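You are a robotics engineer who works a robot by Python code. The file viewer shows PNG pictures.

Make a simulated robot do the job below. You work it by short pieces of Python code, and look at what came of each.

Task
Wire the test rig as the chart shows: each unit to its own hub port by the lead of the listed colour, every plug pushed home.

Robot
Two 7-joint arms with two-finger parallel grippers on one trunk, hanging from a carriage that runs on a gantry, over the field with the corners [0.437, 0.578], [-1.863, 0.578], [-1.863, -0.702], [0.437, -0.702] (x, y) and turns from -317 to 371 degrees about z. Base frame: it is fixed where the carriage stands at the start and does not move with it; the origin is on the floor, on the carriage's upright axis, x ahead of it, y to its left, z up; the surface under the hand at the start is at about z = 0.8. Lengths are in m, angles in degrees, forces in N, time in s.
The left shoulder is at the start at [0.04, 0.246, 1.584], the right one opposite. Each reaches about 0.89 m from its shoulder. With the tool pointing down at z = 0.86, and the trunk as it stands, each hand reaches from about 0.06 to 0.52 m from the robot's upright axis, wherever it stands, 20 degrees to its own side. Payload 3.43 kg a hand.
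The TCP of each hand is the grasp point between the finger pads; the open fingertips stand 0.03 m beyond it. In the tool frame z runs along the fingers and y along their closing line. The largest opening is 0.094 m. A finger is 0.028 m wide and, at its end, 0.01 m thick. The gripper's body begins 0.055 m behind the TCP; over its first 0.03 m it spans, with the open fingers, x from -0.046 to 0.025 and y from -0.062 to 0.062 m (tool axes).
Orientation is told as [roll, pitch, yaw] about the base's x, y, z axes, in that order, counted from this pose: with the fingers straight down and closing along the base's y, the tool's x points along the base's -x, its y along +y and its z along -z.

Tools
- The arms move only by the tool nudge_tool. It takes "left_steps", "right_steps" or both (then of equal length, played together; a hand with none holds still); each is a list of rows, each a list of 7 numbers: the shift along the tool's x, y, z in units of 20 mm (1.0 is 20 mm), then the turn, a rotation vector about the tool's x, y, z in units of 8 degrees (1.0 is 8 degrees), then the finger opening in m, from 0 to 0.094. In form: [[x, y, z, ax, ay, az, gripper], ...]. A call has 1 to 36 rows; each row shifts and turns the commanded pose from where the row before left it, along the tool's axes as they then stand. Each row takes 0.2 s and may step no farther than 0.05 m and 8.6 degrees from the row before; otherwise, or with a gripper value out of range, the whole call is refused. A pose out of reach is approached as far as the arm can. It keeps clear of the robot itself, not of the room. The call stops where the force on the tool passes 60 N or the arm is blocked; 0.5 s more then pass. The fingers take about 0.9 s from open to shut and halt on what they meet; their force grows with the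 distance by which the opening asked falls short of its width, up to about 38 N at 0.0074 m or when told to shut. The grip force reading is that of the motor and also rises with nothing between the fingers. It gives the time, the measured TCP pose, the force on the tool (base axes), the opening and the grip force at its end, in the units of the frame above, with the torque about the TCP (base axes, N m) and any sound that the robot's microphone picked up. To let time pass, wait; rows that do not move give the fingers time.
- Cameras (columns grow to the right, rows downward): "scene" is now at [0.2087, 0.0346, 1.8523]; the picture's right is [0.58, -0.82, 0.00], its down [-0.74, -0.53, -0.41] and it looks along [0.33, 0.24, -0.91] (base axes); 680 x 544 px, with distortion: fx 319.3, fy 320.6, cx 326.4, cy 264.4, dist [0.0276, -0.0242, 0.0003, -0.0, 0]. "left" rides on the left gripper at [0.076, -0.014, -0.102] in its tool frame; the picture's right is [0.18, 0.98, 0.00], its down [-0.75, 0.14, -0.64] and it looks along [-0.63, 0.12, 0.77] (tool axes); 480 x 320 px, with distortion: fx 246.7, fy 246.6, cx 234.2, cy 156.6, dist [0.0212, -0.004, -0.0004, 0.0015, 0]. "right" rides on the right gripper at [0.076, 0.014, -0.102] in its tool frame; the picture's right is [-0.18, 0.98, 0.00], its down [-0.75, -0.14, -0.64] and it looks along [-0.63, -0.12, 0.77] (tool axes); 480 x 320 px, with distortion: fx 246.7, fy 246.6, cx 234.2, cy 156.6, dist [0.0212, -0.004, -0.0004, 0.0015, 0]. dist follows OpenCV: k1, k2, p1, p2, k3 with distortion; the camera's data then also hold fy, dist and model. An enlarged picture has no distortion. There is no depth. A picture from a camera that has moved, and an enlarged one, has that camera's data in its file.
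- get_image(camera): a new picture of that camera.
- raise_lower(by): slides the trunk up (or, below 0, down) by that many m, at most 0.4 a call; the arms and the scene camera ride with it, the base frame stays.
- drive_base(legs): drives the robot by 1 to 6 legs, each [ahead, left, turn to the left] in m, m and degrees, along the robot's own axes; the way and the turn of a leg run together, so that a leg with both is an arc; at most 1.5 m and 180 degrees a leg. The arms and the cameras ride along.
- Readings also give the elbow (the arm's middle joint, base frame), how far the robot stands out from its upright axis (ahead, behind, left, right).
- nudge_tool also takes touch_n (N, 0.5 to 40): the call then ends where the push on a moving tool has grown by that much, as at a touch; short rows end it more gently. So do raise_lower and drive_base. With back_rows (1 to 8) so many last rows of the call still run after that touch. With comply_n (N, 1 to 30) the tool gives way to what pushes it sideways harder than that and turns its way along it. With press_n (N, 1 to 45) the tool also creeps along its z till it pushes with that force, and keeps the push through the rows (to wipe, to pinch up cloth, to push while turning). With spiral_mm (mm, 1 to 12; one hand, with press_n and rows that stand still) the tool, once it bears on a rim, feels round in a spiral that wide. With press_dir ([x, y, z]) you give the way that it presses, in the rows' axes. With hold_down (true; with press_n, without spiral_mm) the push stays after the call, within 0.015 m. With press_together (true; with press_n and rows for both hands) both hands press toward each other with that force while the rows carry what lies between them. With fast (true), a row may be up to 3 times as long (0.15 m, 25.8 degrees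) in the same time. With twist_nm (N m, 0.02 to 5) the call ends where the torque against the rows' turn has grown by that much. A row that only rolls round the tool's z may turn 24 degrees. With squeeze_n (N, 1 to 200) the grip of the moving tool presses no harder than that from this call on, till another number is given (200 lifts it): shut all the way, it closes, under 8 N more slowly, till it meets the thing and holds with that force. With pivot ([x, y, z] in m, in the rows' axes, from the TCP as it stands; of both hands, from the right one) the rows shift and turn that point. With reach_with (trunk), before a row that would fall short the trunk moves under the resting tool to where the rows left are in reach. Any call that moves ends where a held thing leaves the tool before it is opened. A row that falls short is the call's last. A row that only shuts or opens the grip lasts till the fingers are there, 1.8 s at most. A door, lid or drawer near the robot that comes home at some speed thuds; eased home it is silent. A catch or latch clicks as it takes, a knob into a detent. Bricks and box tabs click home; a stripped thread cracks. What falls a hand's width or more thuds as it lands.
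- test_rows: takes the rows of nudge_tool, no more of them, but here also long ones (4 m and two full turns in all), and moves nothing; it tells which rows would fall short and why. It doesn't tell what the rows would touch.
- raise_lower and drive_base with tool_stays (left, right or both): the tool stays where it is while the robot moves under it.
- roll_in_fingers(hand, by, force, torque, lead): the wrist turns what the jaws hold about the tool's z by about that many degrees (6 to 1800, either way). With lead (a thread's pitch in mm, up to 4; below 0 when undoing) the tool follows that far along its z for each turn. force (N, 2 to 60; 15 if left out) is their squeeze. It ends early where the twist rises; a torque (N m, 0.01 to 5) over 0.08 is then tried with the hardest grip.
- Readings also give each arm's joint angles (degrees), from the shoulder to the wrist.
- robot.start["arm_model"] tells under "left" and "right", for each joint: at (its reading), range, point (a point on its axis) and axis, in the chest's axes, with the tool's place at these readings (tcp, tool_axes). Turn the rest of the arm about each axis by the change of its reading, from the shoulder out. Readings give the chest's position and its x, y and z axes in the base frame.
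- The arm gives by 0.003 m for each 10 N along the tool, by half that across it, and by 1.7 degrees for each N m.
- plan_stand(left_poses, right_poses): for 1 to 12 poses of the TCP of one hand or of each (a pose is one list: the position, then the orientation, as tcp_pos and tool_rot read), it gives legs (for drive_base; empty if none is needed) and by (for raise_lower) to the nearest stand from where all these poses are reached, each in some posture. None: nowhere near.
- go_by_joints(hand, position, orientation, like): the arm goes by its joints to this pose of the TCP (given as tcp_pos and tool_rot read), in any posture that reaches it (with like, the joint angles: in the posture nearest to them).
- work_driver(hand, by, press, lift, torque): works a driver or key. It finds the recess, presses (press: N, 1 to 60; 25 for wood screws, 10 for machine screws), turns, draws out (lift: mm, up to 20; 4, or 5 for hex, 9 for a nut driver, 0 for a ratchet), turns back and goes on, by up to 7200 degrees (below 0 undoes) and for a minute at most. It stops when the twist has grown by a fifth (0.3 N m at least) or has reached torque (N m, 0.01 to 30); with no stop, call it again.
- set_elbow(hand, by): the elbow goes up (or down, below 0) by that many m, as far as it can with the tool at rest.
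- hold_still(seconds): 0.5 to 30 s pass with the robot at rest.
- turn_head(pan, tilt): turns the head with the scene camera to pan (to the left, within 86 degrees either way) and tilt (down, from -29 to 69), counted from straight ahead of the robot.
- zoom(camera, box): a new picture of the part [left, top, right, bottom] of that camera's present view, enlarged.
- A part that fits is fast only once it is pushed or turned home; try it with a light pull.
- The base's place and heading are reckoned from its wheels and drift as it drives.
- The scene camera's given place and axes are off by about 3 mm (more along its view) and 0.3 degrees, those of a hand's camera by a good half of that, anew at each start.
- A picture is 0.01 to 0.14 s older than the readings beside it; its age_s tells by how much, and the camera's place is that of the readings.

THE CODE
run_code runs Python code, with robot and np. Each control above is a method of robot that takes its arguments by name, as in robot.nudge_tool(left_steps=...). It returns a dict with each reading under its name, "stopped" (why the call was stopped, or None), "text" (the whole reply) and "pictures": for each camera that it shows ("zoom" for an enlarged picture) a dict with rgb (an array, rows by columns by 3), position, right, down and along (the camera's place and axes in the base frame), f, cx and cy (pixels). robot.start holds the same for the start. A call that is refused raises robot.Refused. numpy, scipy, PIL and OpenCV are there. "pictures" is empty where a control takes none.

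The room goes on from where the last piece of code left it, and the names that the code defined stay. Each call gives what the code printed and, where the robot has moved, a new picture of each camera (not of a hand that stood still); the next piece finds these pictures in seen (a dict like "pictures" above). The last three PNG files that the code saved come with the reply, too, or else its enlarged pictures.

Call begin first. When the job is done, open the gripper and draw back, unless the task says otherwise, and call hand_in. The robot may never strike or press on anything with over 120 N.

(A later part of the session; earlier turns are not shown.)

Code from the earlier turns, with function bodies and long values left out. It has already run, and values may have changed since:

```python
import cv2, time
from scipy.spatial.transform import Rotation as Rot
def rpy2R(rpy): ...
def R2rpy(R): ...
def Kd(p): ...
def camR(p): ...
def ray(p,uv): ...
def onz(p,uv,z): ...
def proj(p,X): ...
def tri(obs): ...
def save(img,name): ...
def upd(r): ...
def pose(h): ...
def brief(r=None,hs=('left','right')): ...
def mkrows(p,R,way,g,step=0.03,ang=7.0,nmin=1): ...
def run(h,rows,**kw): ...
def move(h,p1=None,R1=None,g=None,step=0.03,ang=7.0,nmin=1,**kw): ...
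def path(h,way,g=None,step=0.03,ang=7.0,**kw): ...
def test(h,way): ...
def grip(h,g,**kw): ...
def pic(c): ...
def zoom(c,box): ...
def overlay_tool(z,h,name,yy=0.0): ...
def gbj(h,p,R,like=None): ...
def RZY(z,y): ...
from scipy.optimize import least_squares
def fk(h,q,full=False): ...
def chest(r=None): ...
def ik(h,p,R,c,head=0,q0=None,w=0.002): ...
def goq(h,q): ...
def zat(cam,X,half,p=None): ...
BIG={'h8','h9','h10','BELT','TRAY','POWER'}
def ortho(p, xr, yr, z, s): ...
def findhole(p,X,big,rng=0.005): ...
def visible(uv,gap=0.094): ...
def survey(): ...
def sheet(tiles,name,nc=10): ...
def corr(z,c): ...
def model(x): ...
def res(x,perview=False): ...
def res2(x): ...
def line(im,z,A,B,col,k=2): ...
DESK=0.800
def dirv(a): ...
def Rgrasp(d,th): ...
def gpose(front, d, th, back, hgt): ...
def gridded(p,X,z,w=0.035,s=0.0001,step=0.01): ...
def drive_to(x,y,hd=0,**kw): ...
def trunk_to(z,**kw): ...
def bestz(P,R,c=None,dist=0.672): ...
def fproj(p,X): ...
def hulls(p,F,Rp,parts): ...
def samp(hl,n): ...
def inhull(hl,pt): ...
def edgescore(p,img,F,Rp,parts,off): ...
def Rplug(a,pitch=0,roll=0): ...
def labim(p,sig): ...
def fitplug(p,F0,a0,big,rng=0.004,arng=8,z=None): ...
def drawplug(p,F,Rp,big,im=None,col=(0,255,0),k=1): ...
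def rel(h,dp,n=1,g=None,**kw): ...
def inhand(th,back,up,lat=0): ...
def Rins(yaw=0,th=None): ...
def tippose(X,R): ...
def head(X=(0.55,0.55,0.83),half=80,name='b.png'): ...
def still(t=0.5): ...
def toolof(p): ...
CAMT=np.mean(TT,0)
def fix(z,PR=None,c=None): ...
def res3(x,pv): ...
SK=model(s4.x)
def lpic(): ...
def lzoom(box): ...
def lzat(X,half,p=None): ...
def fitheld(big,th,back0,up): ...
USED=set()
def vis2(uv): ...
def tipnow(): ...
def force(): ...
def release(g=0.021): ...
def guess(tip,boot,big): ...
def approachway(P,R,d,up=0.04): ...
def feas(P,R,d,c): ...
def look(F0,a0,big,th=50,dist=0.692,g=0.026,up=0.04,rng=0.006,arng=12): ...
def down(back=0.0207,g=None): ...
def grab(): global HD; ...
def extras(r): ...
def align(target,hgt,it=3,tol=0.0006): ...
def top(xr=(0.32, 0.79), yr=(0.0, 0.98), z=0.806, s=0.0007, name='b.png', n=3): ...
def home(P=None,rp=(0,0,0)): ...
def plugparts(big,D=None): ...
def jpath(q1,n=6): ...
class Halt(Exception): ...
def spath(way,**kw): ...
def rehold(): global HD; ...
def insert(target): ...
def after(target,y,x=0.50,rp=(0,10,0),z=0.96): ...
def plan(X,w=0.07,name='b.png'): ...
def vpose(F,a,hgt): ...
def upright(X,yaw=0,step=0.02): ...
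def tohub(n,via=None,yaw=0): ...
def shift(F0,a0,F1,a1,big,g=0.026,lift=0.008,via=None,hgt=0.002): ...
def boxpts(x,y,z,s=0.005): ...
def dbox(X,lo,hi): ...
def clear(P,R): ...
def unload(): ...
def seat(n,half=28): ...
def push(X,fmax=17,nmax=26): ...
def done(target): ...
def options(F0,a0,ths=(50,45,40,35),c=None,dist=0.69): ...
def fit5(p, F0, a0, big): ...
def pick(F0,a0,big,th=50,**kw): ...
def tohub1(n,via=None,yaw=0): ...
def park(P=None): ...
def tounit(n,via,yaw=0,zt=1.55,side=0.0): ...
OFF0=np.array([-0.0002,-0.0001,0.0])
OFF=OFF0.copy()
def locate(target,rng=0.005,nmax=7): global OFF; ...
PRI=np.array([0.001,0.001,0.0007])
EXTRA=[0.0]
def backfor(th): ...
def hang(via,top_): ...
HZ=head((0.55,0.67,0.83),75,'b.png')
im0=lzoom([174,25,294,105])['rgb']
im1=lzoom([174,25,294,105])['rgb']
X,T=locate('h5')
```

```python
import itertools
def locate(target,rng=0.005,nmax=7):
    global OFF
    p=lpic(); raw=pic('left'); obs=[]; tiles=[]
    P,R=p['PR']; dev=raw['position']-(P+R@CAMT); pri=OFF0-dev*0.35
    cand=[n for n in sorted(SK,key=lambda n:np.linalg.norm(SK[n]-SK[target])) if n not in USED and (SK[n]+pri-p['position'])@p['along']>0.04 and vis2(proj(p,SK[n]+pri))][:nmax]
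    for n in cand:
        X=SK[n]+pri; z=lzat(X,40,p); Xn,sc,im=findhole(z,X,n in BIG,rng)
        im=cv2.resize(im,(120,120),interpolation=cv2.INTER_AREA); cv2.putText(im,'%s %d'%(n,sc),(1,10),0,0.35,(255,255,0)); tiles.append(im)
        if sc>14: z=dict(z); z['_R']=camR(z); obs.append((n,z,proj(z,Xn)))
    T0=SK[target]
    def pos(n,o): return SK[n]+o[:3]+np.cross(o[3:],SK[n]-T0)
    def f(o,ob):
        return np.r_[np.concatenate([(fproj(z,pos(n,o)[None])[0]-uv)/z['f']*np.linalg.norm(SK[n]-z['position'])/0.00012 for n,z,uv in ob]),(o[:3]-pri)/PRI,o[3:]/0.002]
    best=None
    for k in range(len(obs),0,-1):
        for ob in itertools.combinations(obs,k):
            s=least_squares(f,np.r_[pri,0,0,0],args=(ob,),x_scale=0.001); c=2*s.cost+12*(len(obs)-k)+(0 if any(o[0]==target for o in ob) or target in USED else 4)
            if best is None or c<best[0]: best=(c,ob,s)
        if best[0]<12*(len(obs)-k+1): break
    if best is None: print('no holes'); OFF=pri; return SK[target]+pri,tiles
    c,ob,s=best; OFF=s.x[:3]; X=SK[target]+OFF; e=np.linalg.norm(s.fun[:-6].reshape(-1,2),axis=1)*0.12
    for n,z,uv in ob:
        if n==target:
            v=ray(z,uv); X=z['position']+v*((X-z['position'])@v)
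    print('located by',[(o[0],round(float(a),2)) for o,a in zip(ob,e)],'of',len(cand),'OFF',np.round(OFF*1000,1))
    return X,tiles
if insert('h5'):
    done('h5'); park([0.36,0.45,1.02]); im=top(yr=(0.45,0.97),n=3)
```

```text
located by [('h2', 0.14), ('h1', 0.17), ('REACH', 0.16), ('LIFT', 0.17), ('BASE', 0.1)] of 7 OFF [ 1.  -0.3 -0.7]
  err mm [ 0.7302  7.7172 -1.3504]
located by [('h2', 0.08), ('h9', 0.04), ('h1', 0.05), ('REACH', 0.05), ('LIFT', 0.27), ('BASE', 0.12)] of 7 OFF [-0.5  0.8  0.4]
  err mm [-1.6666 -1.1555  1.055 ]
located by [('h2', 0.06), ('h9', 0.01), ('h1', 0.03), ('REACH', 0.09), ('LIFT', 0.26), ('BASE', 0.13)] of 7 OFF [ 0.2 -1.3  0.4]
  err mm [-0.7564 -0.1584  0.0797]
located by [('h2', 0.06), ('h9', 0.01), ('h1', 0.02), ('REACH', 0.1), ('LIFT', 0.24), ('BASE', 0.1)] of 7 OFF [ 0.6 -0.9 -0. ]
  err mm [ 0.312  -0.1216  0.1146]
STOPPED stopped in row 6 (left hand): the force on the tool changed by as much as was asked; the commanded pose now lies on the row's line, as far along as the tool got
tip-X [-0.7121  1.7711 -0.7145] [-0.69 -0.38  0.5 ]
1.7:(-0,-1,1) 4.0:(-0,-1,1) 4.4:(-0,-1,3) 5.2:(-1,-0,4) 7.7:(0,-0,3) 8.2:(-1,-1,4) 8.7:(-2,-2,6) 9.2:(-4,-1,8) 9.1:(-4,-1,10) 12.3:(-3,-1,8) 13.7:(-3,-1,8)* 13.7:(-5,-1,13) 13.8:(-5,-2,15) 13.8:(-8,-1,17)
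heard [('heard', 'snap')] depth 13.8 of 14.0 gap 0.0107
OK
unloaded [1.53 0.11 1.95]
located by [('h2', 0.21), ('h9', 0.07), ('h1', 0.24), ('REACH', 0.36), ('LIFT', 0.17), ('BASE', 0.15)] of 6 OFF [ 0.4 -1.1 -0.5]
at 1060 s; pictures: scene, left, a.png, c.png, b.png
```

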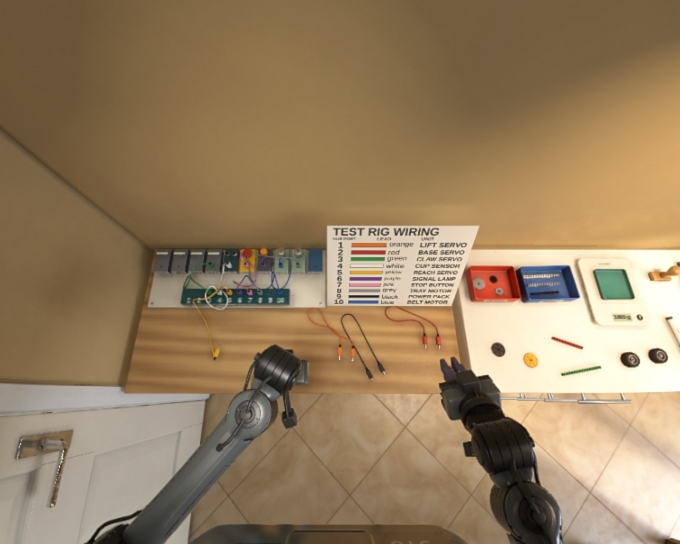

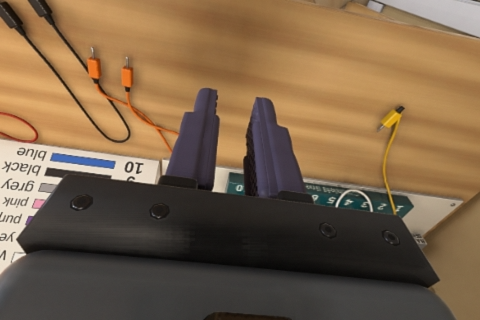

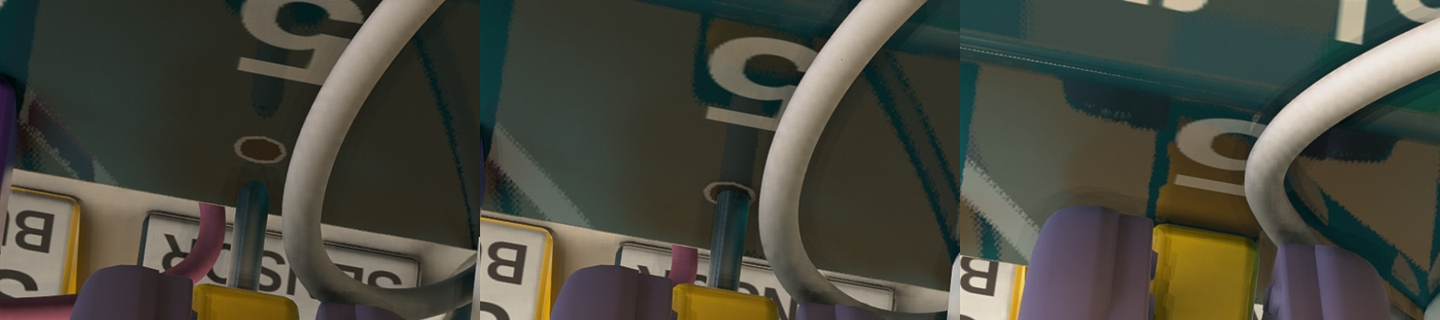

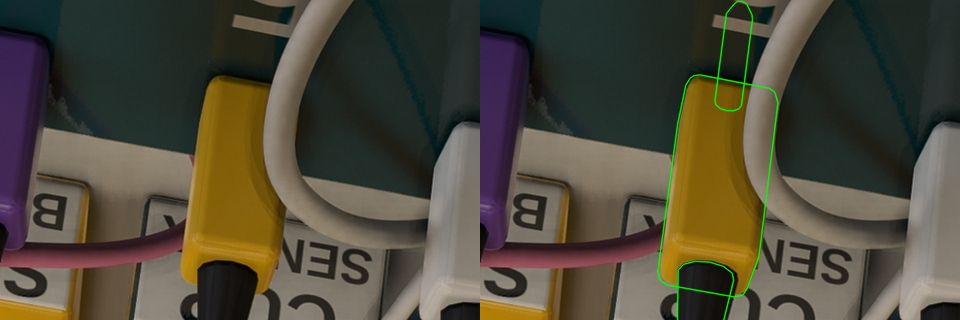

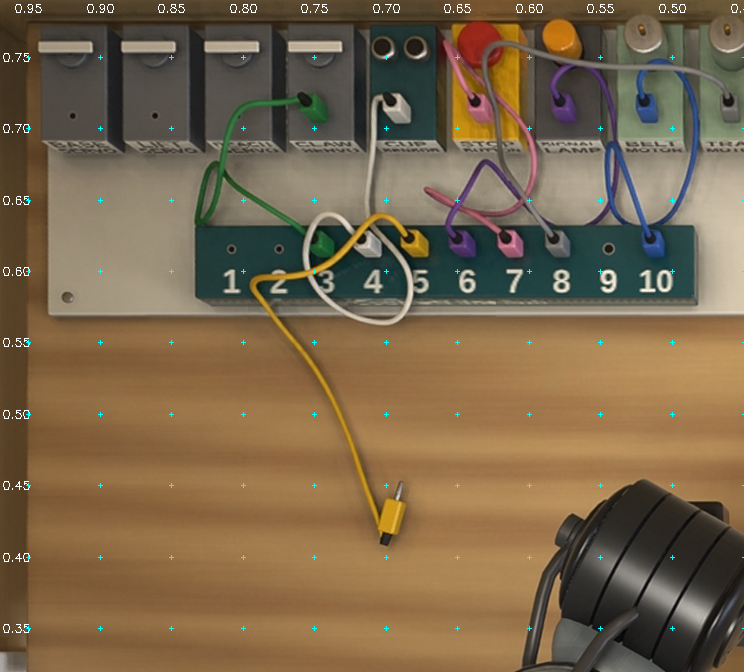

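```python
EXTRA[0]=0.0
r=home([0.43,0.69,0.94]); spath([([0.435,0.693,0.88],rpy2R([0,10,-15]))],g=0.04); still()
plan([0.435,0.70],w=0.04)
```

```text
at 1064 s; pictures: scene, left, b.png
```

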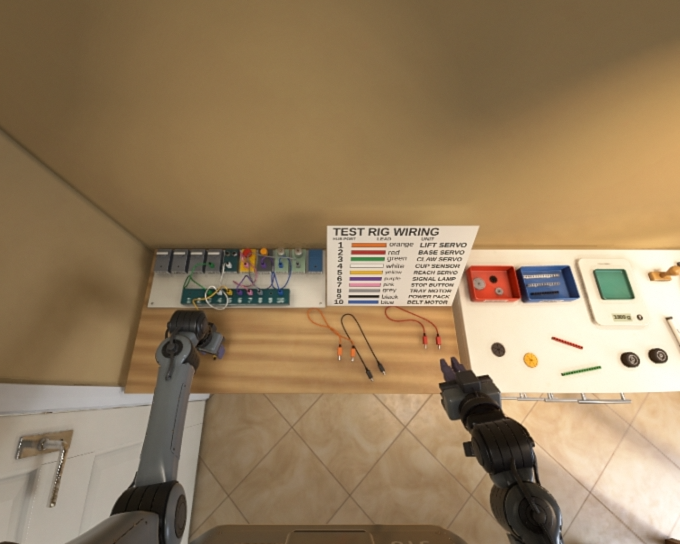

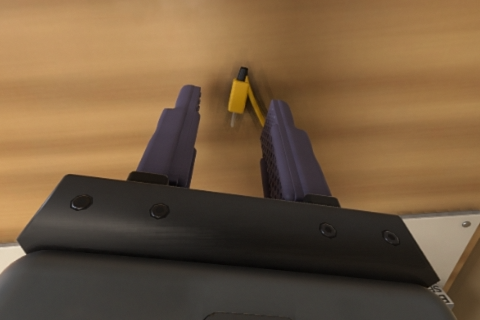

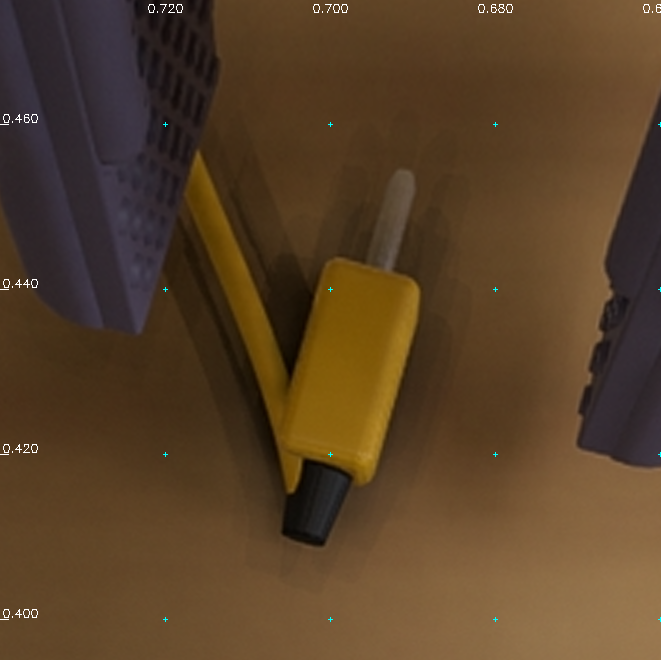

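```python
F0,a0=guess((0.4545,0.691),(0.409,0.7032),False); print(F0,a0)
d=dirv(a0); bootp=F0-d*0.033; yaw0=a0-360
def tp(yaw,h,b=bootp): return np.r_[(b+dirv(yaw)*0.035)[:2],DESK+0.03+h],rpy2R([0,0,yaw])
way=[tp(yaw0-k,0.012) for k in (0,35,70,105,142)]
print(test('left',[tp(yaw0,0.005)]+way))
spath([tp(yaw0,0.025)],g=0.022); still(); spath([tp(yaw0,0.0055)],step=0.004,touch_n=5); r=grip('left',0.0); still(); print(r['left_finger_gap'])
save(lzoom([174,55,294,135])['rgb'],'a.png')
if 0.0095<r['left_finger_gap']<0.0125:
    spath(way,step=0.006,ang=6); still(); print(force())
    spath([tp(yaw0-142,0.005)],step=0.003); grip('left',0.026); rel('left',[0,0,0.06],n=4); still(); brief(hs=['left'])
    r=home([0.42,0.69,0.92],(0,10,10)); still(); plan([0.40,0.70],w=0.05)
```

```text
[0.4409 0.6947 0.806 ] 344.99023502506014
every row is in reach
0.0111
[ 0.01 -0.26 -0.15]
left p [0.3778 0.69   0.8945] rot [0.4, -0.1, -157.0] F [-0.48, -0.09, -0.35] M [0.04, 0.0, -0.01] gap 0.0256 0.0 q [-8.7, 42.1, -28.0, 89.7, -48.8, -46.7, -77.0] elb [0.1361, 0.8253, 1.2881]
  base [0.1122, 0.3597, 0.2] chest [0.1098, 0.3605, 1.5509] t 1078.5 STOP: None
   stops so far 2
at 1081 s; pictures: scene, left, a.png, b.png
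```

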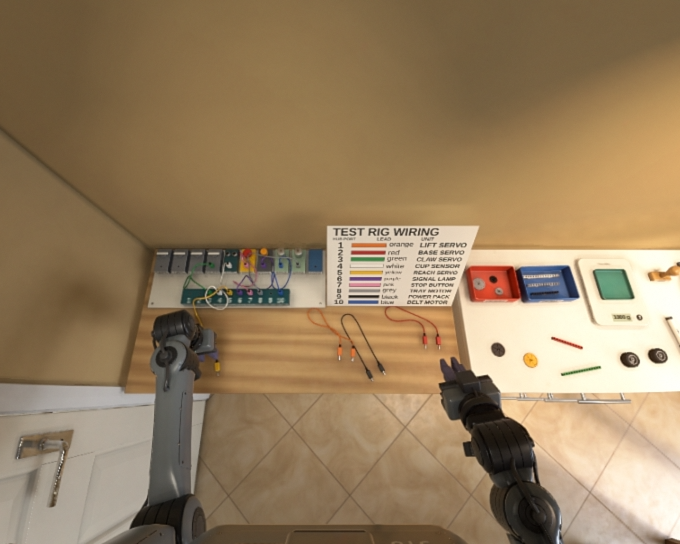

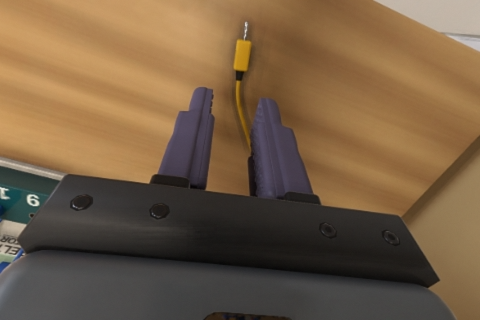

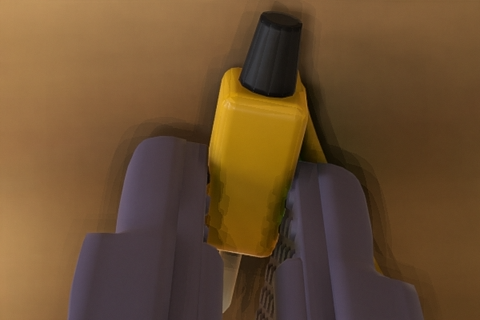

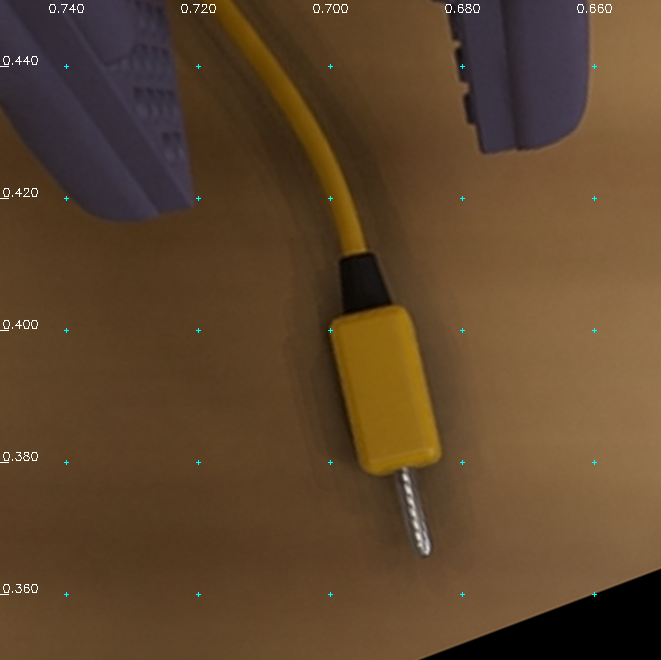

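```python
OFF=OFF0.copy()
F0,a0=guess((0.366,0.6855),(0.4115,0.696),False)
pick(F0,a0,False,th=50)
X=SK['REACH']+OFF0
upright([0.54,0.68,1.0]); print(chest()[0]); trunk_to(1.53,tool_stays='left'); still()
spath([tippose([0.66,0.72,1.04],Rins()),tippose(X+[0.01,0.03,0.14],Rins()),tippose(X+[0.003,0.035,0.03],Rins())],step=0.012); still(); brief(hs=['left'])
HZ=head((0.64,0.78,0.83),60,'b.png')
```

```text
left p [0.4143 0.6966 0.8725] rot [0.3, 50.0, 13.0] F [-0.28, -0.21, 0.15] M [0.01, -0.03, 0.01] gap 0.0256 0.1 q [22.3, 8.2, 15.9, 27.4, -16.6, -101.3, 12.1] elb [0.3042, 0.665, 1.242]
  base [0.1122, 0.3597, 0.2] chest [0.1094, 0.3612, 1.5413] t 1085.2 STOP: None
   stops so far 2
fit [0.3791 0.6889 0.806 ] 192.6 2.62
{'hub': 56, 'units': 114, 'tops': 127, 'plugs': 41, 'chart': 298, 'wall': 168}
corner [0.3986 0.6942 0.8005] F [0.28 0.12 0.36] touch
fit [0.3788 0.689  0.8064] 192.4 2.51 back 20.5 side -0.7
gap 0.0108 38.5 [-0.29 -0.13 -0.53]
gap 0.0108 [-0.01  0.05 -0.23] th 50.000659022623374
held: back 20.0 lat 0.3 score 0.71
tip min z on the way 0.837
[0.1107 0.3605 1.5393]
left p [0.6781 0.828  0.9109] rot [0.3, -40.0, 0.0] F [-0.23, 0.55, 0.05] M [0.0, -0.02, 0.03] gap 0.0108 38.0 q [16.4, 12.1, 26.7, 47.4, -23.4, -28.3, -9.5] elb [0.2679, 0.6925, 1.2202]
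  base [0.1122, 0.3597, 0.2] chest [0.111, 0.3616, 1.5299] t 1107.9 STOP: None
   stops so far 2
at 1108 s; pictures: scene, right, left, a.png, c.png, b.png
```

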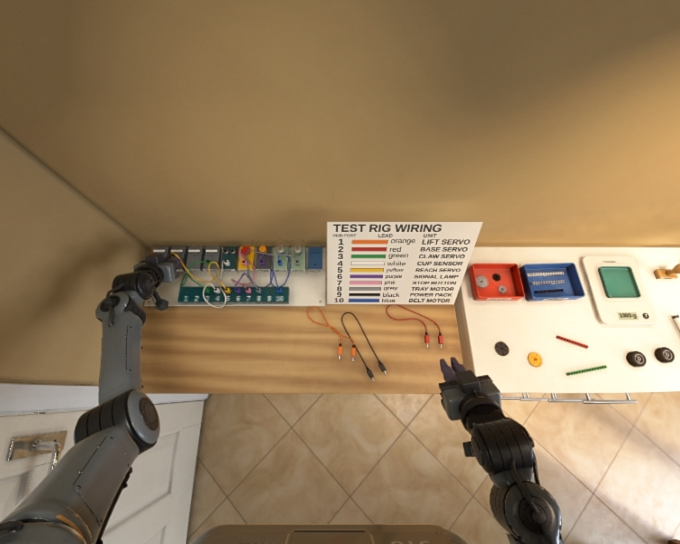

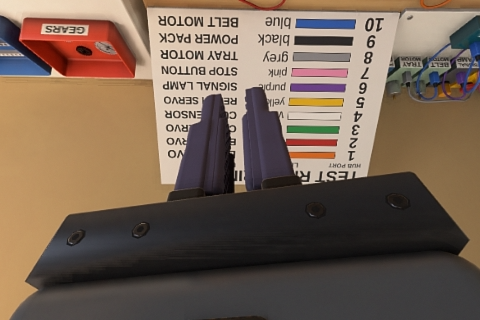

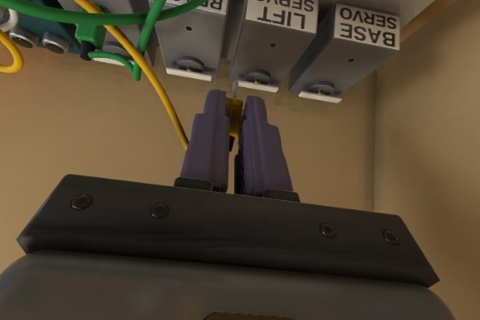

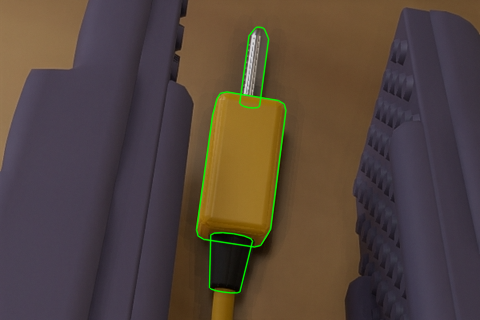

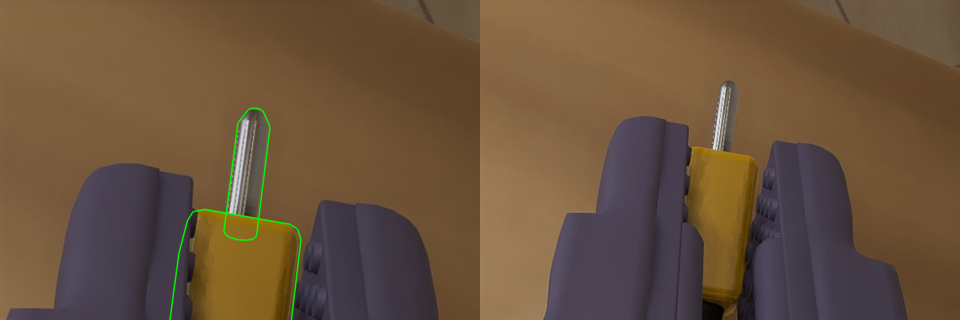

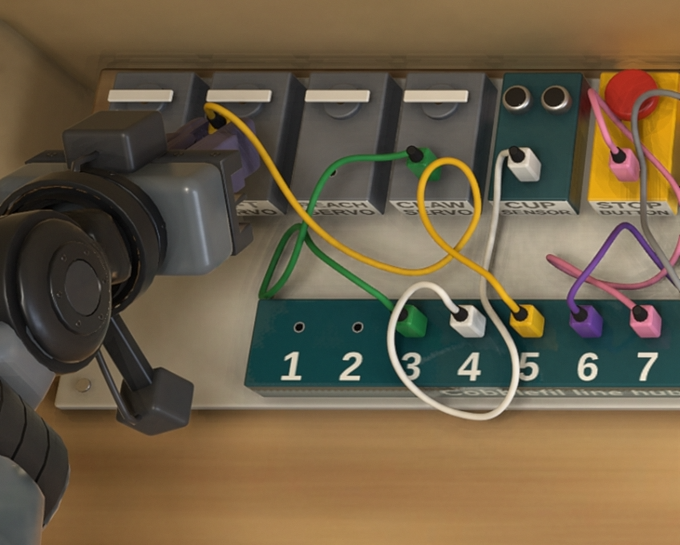

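```python
spath([tippose(X+[0,0.03,0.016],Rins()),tippose(X+[0,0,0.016],Rins())],step=0.005,touch_n=5); still()
save(rehold(),'d.png')
if insert('REACH'):
    done('REACH'); spath([([0.50,0.70,1.02],rpy2R([0,-15,0]))]); park([0.38,0.42,1.02]); im=top(yr=(0.0,0.97),n=4)
```

```text
held: back 19.9 lat -0.1 score 0.73
located by [('REACH', 0.05), ('LIFT', 0.05), ('BASE', 0.02)] of 3 OFF [-0.  -0.8  0.3]
  err mm [  0.2102   1.1885 -11.8636]
located by [('REACH', 0.01), ('LIFT', 0.02), ('BASE', 0.02)] of 3 OFF [-0.2 -0.9 -0.7]
  err mm [0.3991 0.4588 0.0034]
located by [('REACH', 0.02), ('LIFT', 0.04), ('BASE', 0.02)] of 3 OFF [-0.2 -0.9 -0.8]
  err mm [0.5412 0.575  0.0075]
located by [('REACH', 0.04), ('LIFT', 0.02), ('BASE', 0.02)] of 3 OFF [ 0.3  0.6 -0.3]
  err mm [-0.5448 -0.6153  0.0392]
tip-X [-1.1891 -0.4713 -2.3109] [-1.31 -0.68  1.05]
4.0:(-3,-0,2) 4.2:(-2,-1,3) 7.1:(-2,-2,2) 7.1:(-2,-1,3) 7.0:(-2,-0,3) 7.4:(-3,-1,6) 8.5:(-3,-2,8) 9.2:(-4,-2,10) 12.2:(-2,-2,8)* 13.6:(-2,-1,8) 13.8:(-5,-2,13) 13.8:(-7,-3,17) 13.7:(-8,-4,20)
heard [('heard', 'snap')] depth 13.7 of 14.0 gap 0.0108
OK
unloaded [2.   0.66 2.99]
located by [('LIFT', 0.06), ('BASE', 0.04)] of 2 OFF [ 0.3  0.7 -0.2]
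at 1143 s; pictures: scene, left, a.png, c.png, b.png
```

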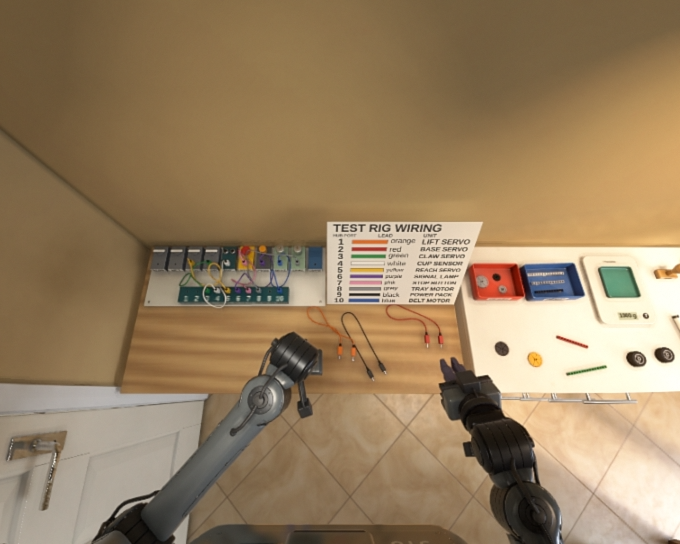

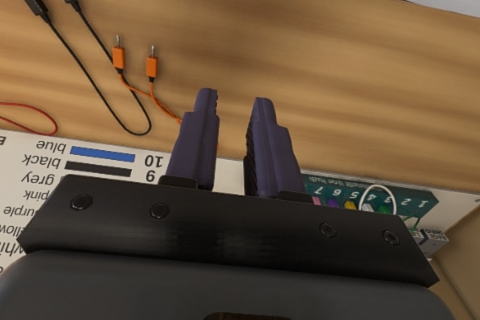

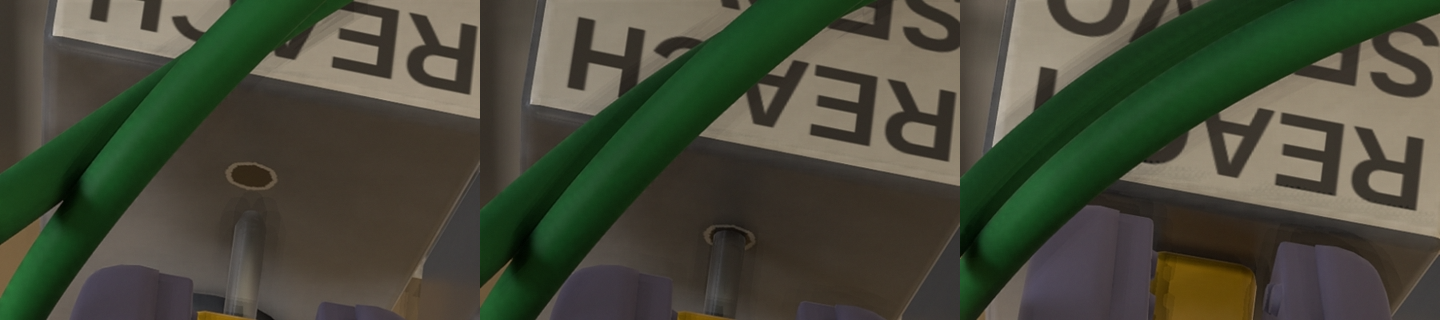

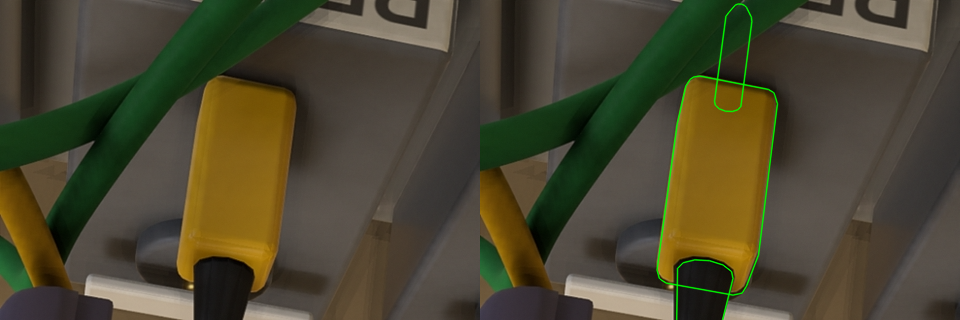

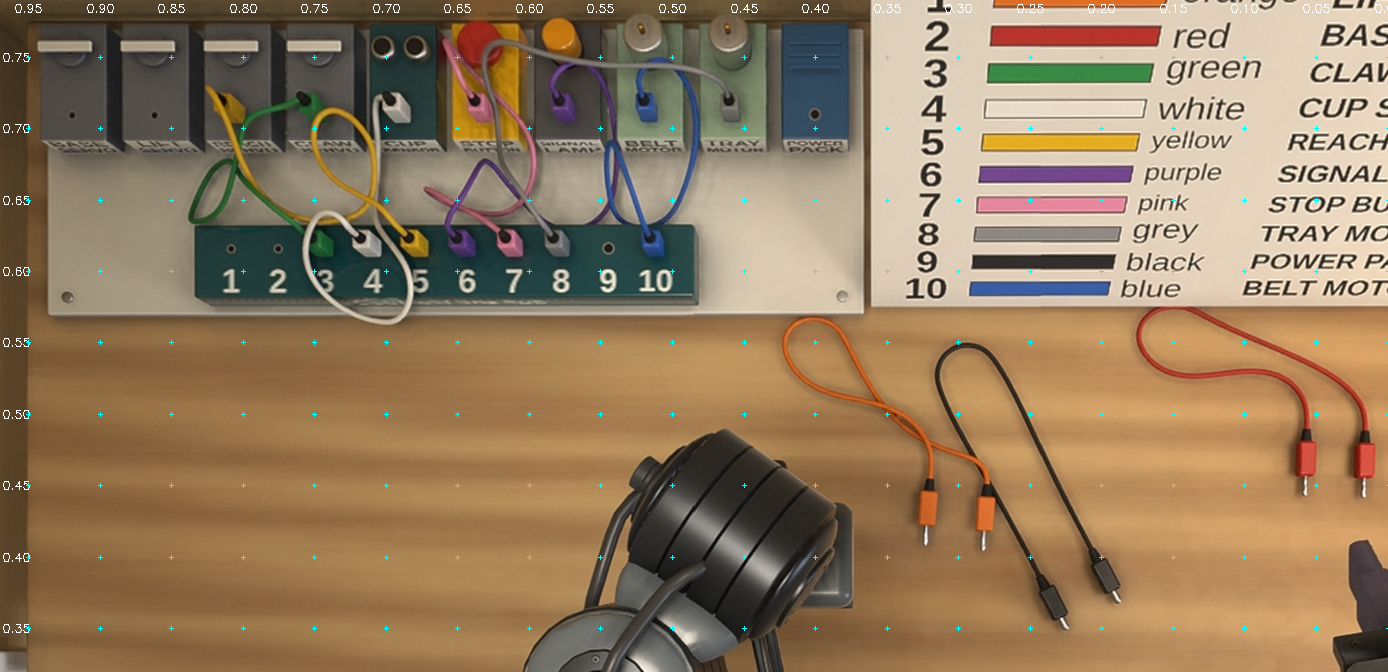

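```python
r=home([0.43,0.36,0.95]); still()
F0,a0=guess((0.409,0.322),(0.455,0.320),False)
GB=shift(F0,a0,np.array([0.385,0.74,0.806]),165,False,lift=0.04,via=[0.42,0.45,0.88]); print(GB); brief(hs=['left'])
park([0.36,0.36,1.02]); im=top(yr=(0.15,0.97),n=4)
```

```text
fit [0.4241 0.3244 0.806 ] 175.1 2.91
gap 0.0108
pull [-0.16 -0.25  0.12]
now [0.3949 0.7465 0.806 ] 125.1 2.3
(array([0.3949, 0.7465, 0.806 ]), np.float64(125.09494275773183))
left p [0.3992 0.7395 0.882 ] rot [-0.2, 0.1, -14.8] F [-0.1, 0.21, 0.02] M [-0.04, 0.01, 0.02] gap 0.0257 0.1 q [-15.9, 5.0, 22.0, 88.1, -35.9, -71.9, -0.5] elb [0.0828, 0.6486, 1.1964]
  base [0.1122, 0.3597, 0.2] chest [0.1103, 0.362, 1.5294] t 1176.7 STOP: None
   stops so far 2
at 1180 s; pictures: scene, left, a.png, d.png, b.png
```

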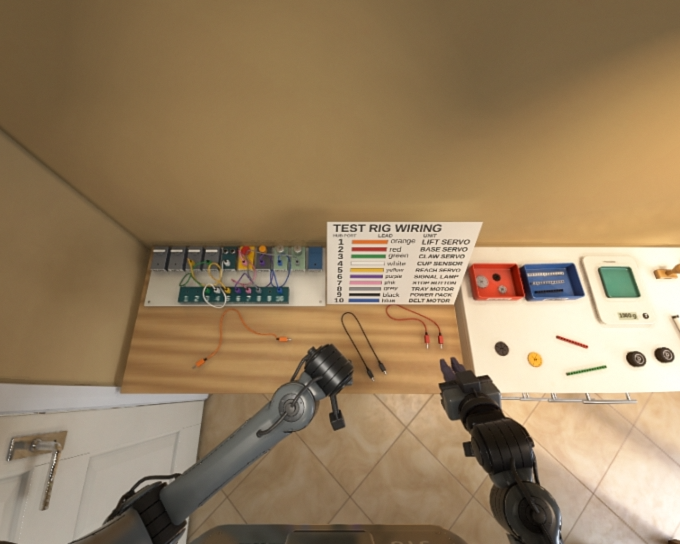

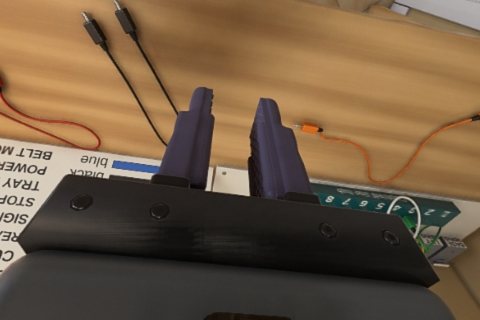

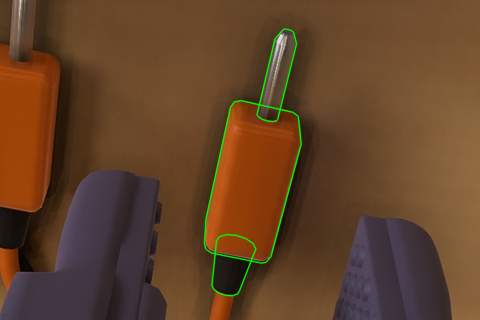

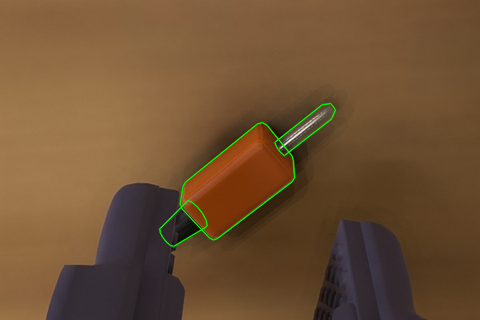

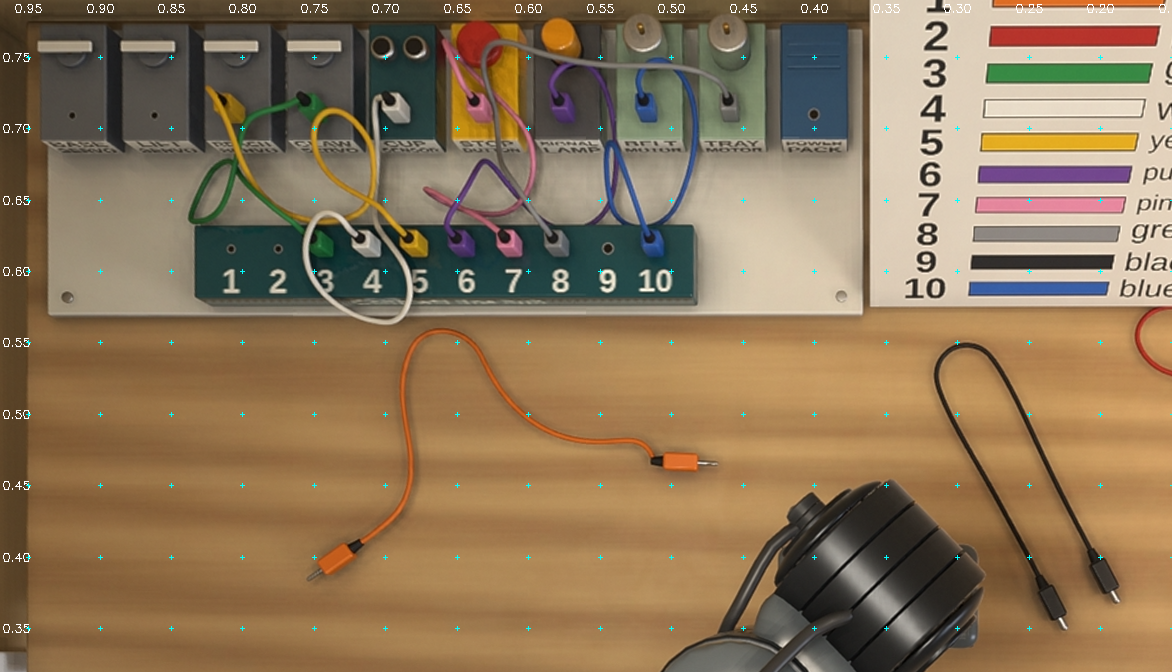

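```python
r=home([0.42,0.68,0.96],(0,0,-20)); still()
options(GB[0],GB[1],ths=(50,))
pick(GB[0],GB[1],False,th=50)
tohub1('h1',via=[0.52,0.81,0.93])
```

```text
50 [0.1097 0.3614 1.5474] {'hub': 66, 'units': 160, 'tops': 179, 'plugs': 80, 'chart': 226, 'wall': 224} [ 19.  11. -41.  31. -10. -86. -17.] every row is in reach
left p [0.415  0.7191 0.8711] rot [-0.1, 50.0, -55.0] F [-0.11, 0.18, -0.06] M [-0.03, 0.0, 0.0] gap 0.0257 0.0 q [18.5, 9.8, -41.0, 30.6, -1.6, -85.8, -23.9] elb [0.2777, 0.6452, 1.2767]
  base [0.1122, 0.3597, 0.2] chest [0.1107, 0.3613, 1.59] t 1187.7 STOP: None
   stops so far 2
fit [0.3941 0.748  0.806 ] 125.1 2.51
{'hub': 66, 'units': 161, 'tops': 180, 'plugs': 80, 'chart': 227, 'wall': 225}
corner [0.4058 0.7289 0.7992] F [-0.29  0.19  0.32] touch
fit [0.3937 0.7461 0.8051] 125.4 2.26 back 21.1 side 0.0
gap 0.0109 38.4 [-0.09  0.14  0.17]
gap 0.0109 [-0.07  0.16 -0.07] th 49.90007348512664
held: back 20.8 lat -0.3 score 0.58
tip min z on the way 0.825
left p [0.584  0.8005 0.8994] rot [0.1, -39.9, 0.0] F [-0.22, 0.34, 0.4] M [0.03, 0.01, -0.01] gap 0.0109 38.1 q [5.2, 8.4, 28.3, 49.5, -23.5, -19.3, -12.0] elb [0.209, 0.6721, 1.2626]
  base [0.1122, 0.3597, 0.2] chest [0.1099, 0.3622, 1.5894] t 1205.9 STOP: None
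   stops so far 2
held: back 20.7 lat -0.2 score 0.84
at 1206 s; pictures: scene, right, left, c.png, a.png, b.png
```

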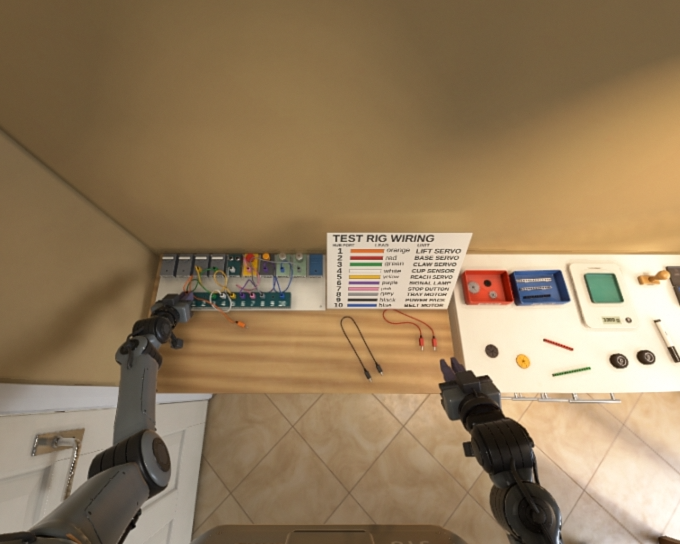

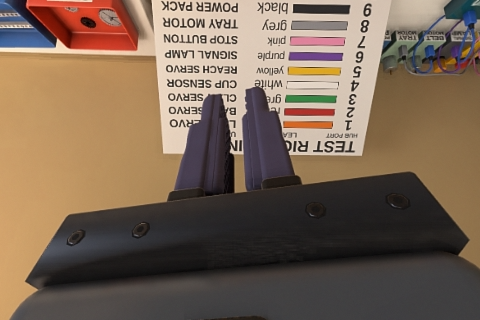

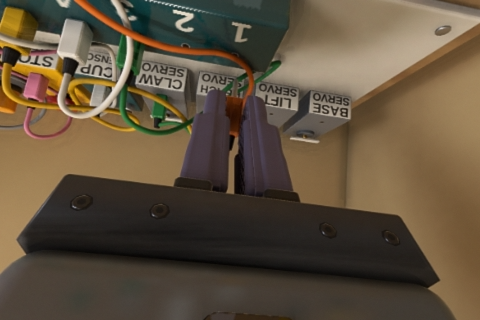

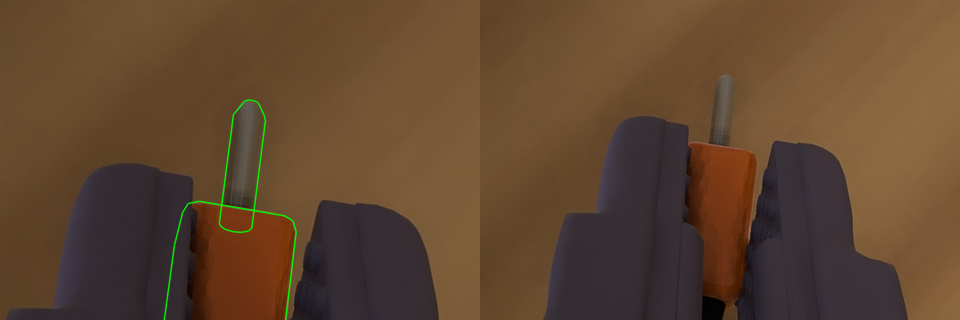

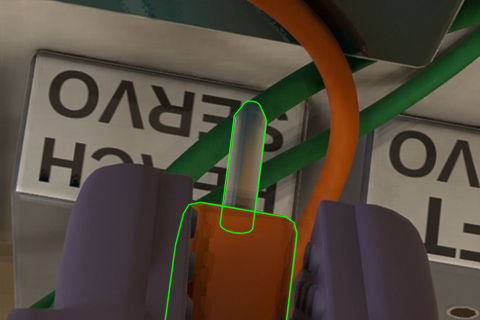

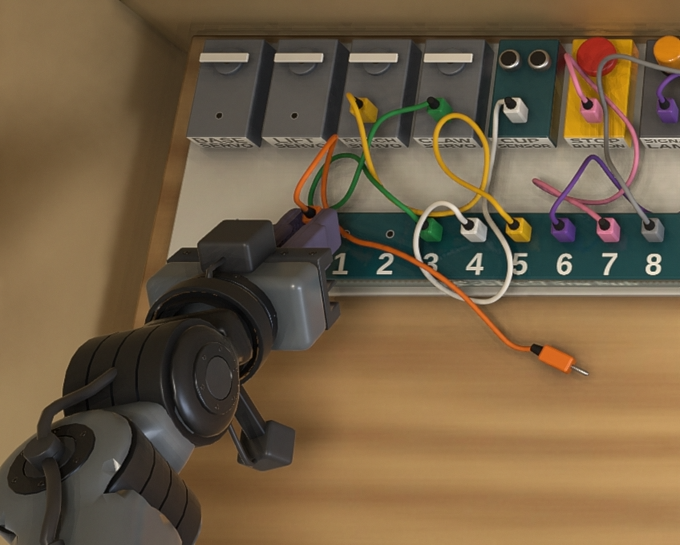

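```python
X=SK['h1']+OFF0
for yw in (-30,-40,-50): 
    P,R=tippose(X-[0,0,0.014],Rins(yw)); print(yw,clear(P,R),ik('left',P,R,np.array([0.11,0.36,1.54])))
trunk_to(1.54,tool_stays='left'); still()
spath([tippose(X+[-0.005,0,0.06],Rins(0)),tippose(X+[-0.005,0,0.06],Rins(-38)),tippose(X+[0,0,0.018],Rins(-38))],step=0.008,ang=5,touch_n=6); still(); brief(hs=['left'])
HZ=head((0.60,0.78,0.83),50,'b.png')
```

```text
-30 {'hub': 69, 'units': 114, 'tops': 124, 'plugs': 86, 'chart': 411, 'wall': 49} (array([ 18.,  30.,  -6.,  27., -44.,   2.,  -6.]), 0.0, 0.0, array([0.27, 0.77, 1.27]))
-40 {'hub': 69, 'units': 104, 'tops': 112, 'plugs': 93, 'chart': 423, 'wall': 28} (array([ 31.,  35., -60.,  20., -28.,  33.,  24.]), 0.0001, 0.0, array([0.31, 0.78, 1.3 ]))
-50 {'hub': 70, 'units': 91, 'tops': 101, 'plugs': 99, 'chart': 436, 'wall': 12} (array([ 36.,  31., -97.,  10.,  -1.,  49.,  54.]), 0.0039, 0.9, array([0.33, 0.75, 1.29]))
left p [0.5903 0.8119 0.9015] rot [0.0, -40.2, -37.7] F [0.34, -0.27, 0.17] M [-0.06, 0.0, -0.02] gap 0.0109 38.2 q [17.9, 25.9, 21.2, 29.1, -56.0, -19.5, -26.7] elb [0.2694, 0.766, 1.2643]
  base [0.1122, 0.3597, 0.2] chest [0.1097, 0.3617, 1.5404] t 1213.9 STOP: None
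   stops so far 2
at 1214 s; pictures: scene, right, left, b.png
```

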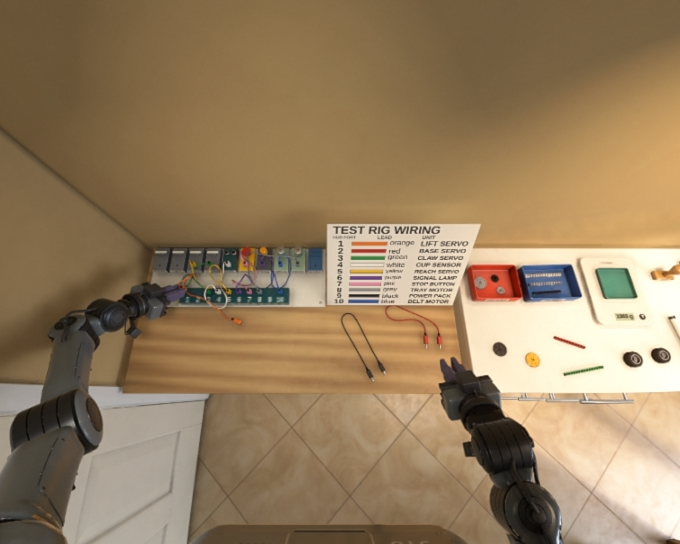

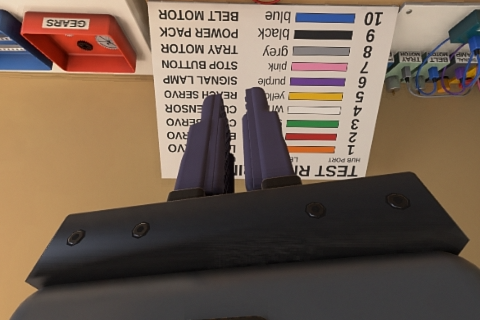

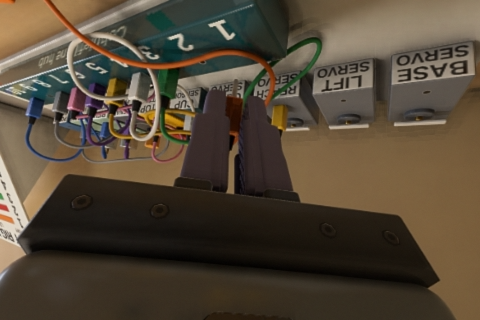

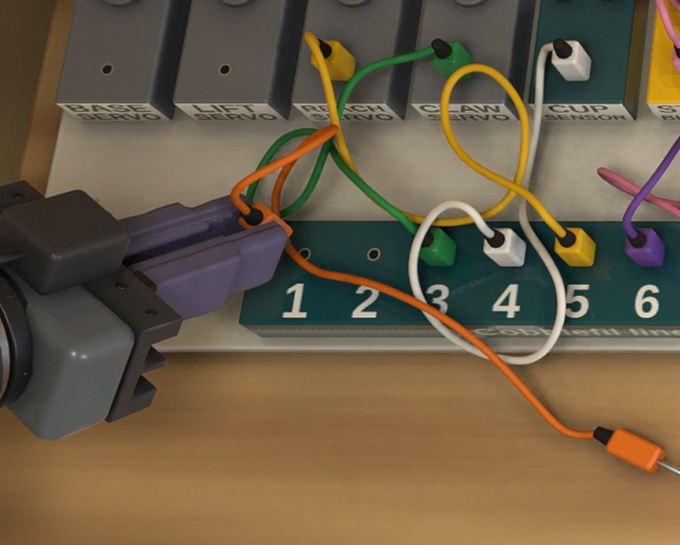

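```python
spath([tippose(X+[0,-0.01,0.11],Rins(-15)),tippose(X+[0.045,-0.025,0.11],Rins(-10)),tippose(X+[0.045,-0.015,0.045],Rins(-10))],step=0.008,ang=5,touch_n=6); still()
HZ=head((0.60,0.78,0.83),50,'a.png')
spath([tippose(X+[0.0,0,0.014],Rins(-10))],step=0.006,touch_n=5); still(); brief(hs=['left'])
HZ=head((0.60,0.78,0.83),50,'b.png')
```

```text
left p [0.5849 0.8016 0.8961] rot [0.1, -40.0, -9.6] F [0.28, 0.34, -0.13] M [-0.01, -0.03, 0.02] gap 0.0109 37.7 q [1.7, 11.7, 27.4, 60.0, -34.8, -25.8, -7.7] elb [0.1853, 0.69, 1.2112]
  base [0.1122, 0.3597, 0.2] chest [0.1097, 0.3617, 1.5401] t 1226.3 STOP: None
   stops so far 2
at 1226 s; pictures: scene, left, a.png, b.png
```

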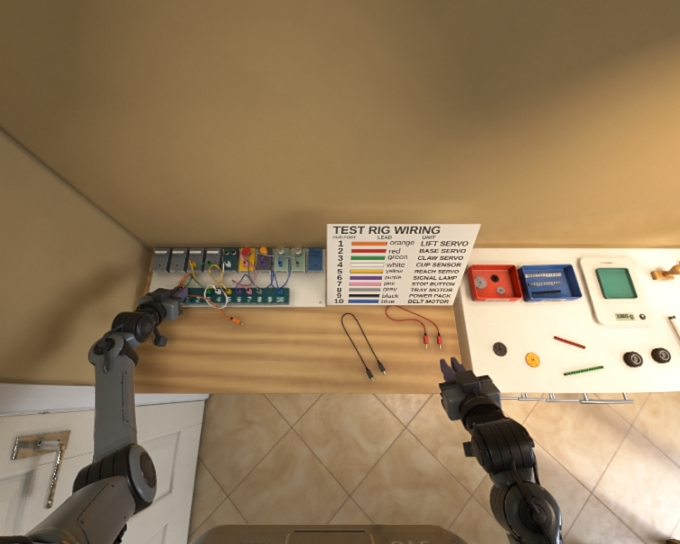

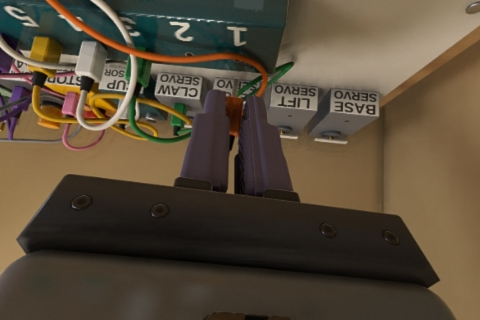

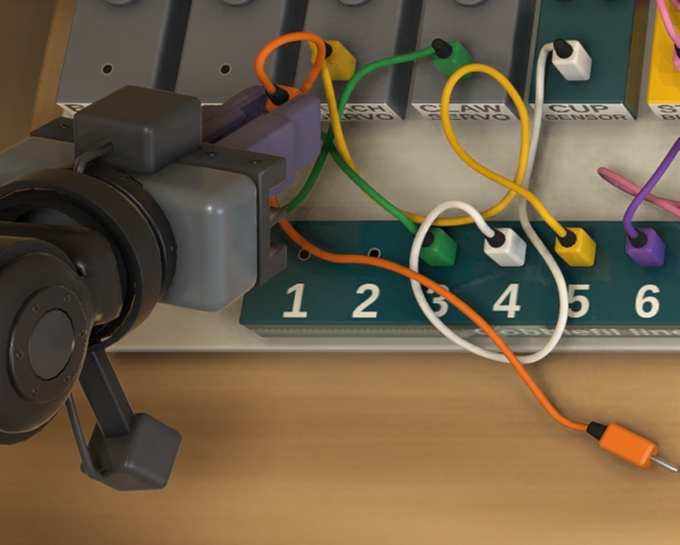

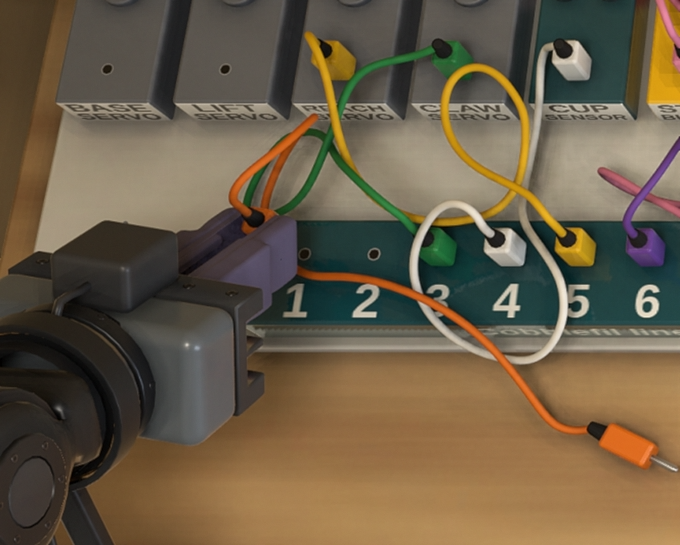

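```python
im0=rehold()
X,e=align('h1',0.004,tol=0.0005)
z=lzoom([184,35,304,115]); im=cv2.resize(z['rgb'],None,fx=2,fy=2)
Ry=Rot.from_euler('z',-10,degrees=True).as_matrix()
sq=[X+Ry@np.array(v) for v in [(0.006,0.006,0.0016),(0.006,-0.006,0.0016),(-0.006,-0.006,0.0016),(-0.006,0.006,0.0016)]]
for i in range(4): line(im,z,sq[i],sq[(i+1)%4],(0,255,0))
save(im,'a.png'); HZ=head((0.61,0.79,0.835),20,'b.png')
```

```text
held: back 20.8 lat 0.1 score 0.80
located by [('h1', 0.23), ('h2', 0.17), ('LIFT', 0.04), ('BASE', 0.08)] of 4 OFF [-0.8 -0.4 -0.7]
  err mm [ 0.2541 -1.0082 -9.9028]
located by [('h2', 0.0), ('LIFT', 0.02), ('BASE', 0.03)] of 4 OFF [-0.2 -1.3 -0.4]
  err mm [-0.5194  0.6914 -0.6229]
located by [('h2', 0.03), ('LIFT', 0.06), ('BASE', 0.02)] of 4 OFF [-0.1 -0.6  0.4]
  err mm [ 0.3706 -0.32    0.4246]
at 1229 s; pictures: scene, left, a.png, b.png
```

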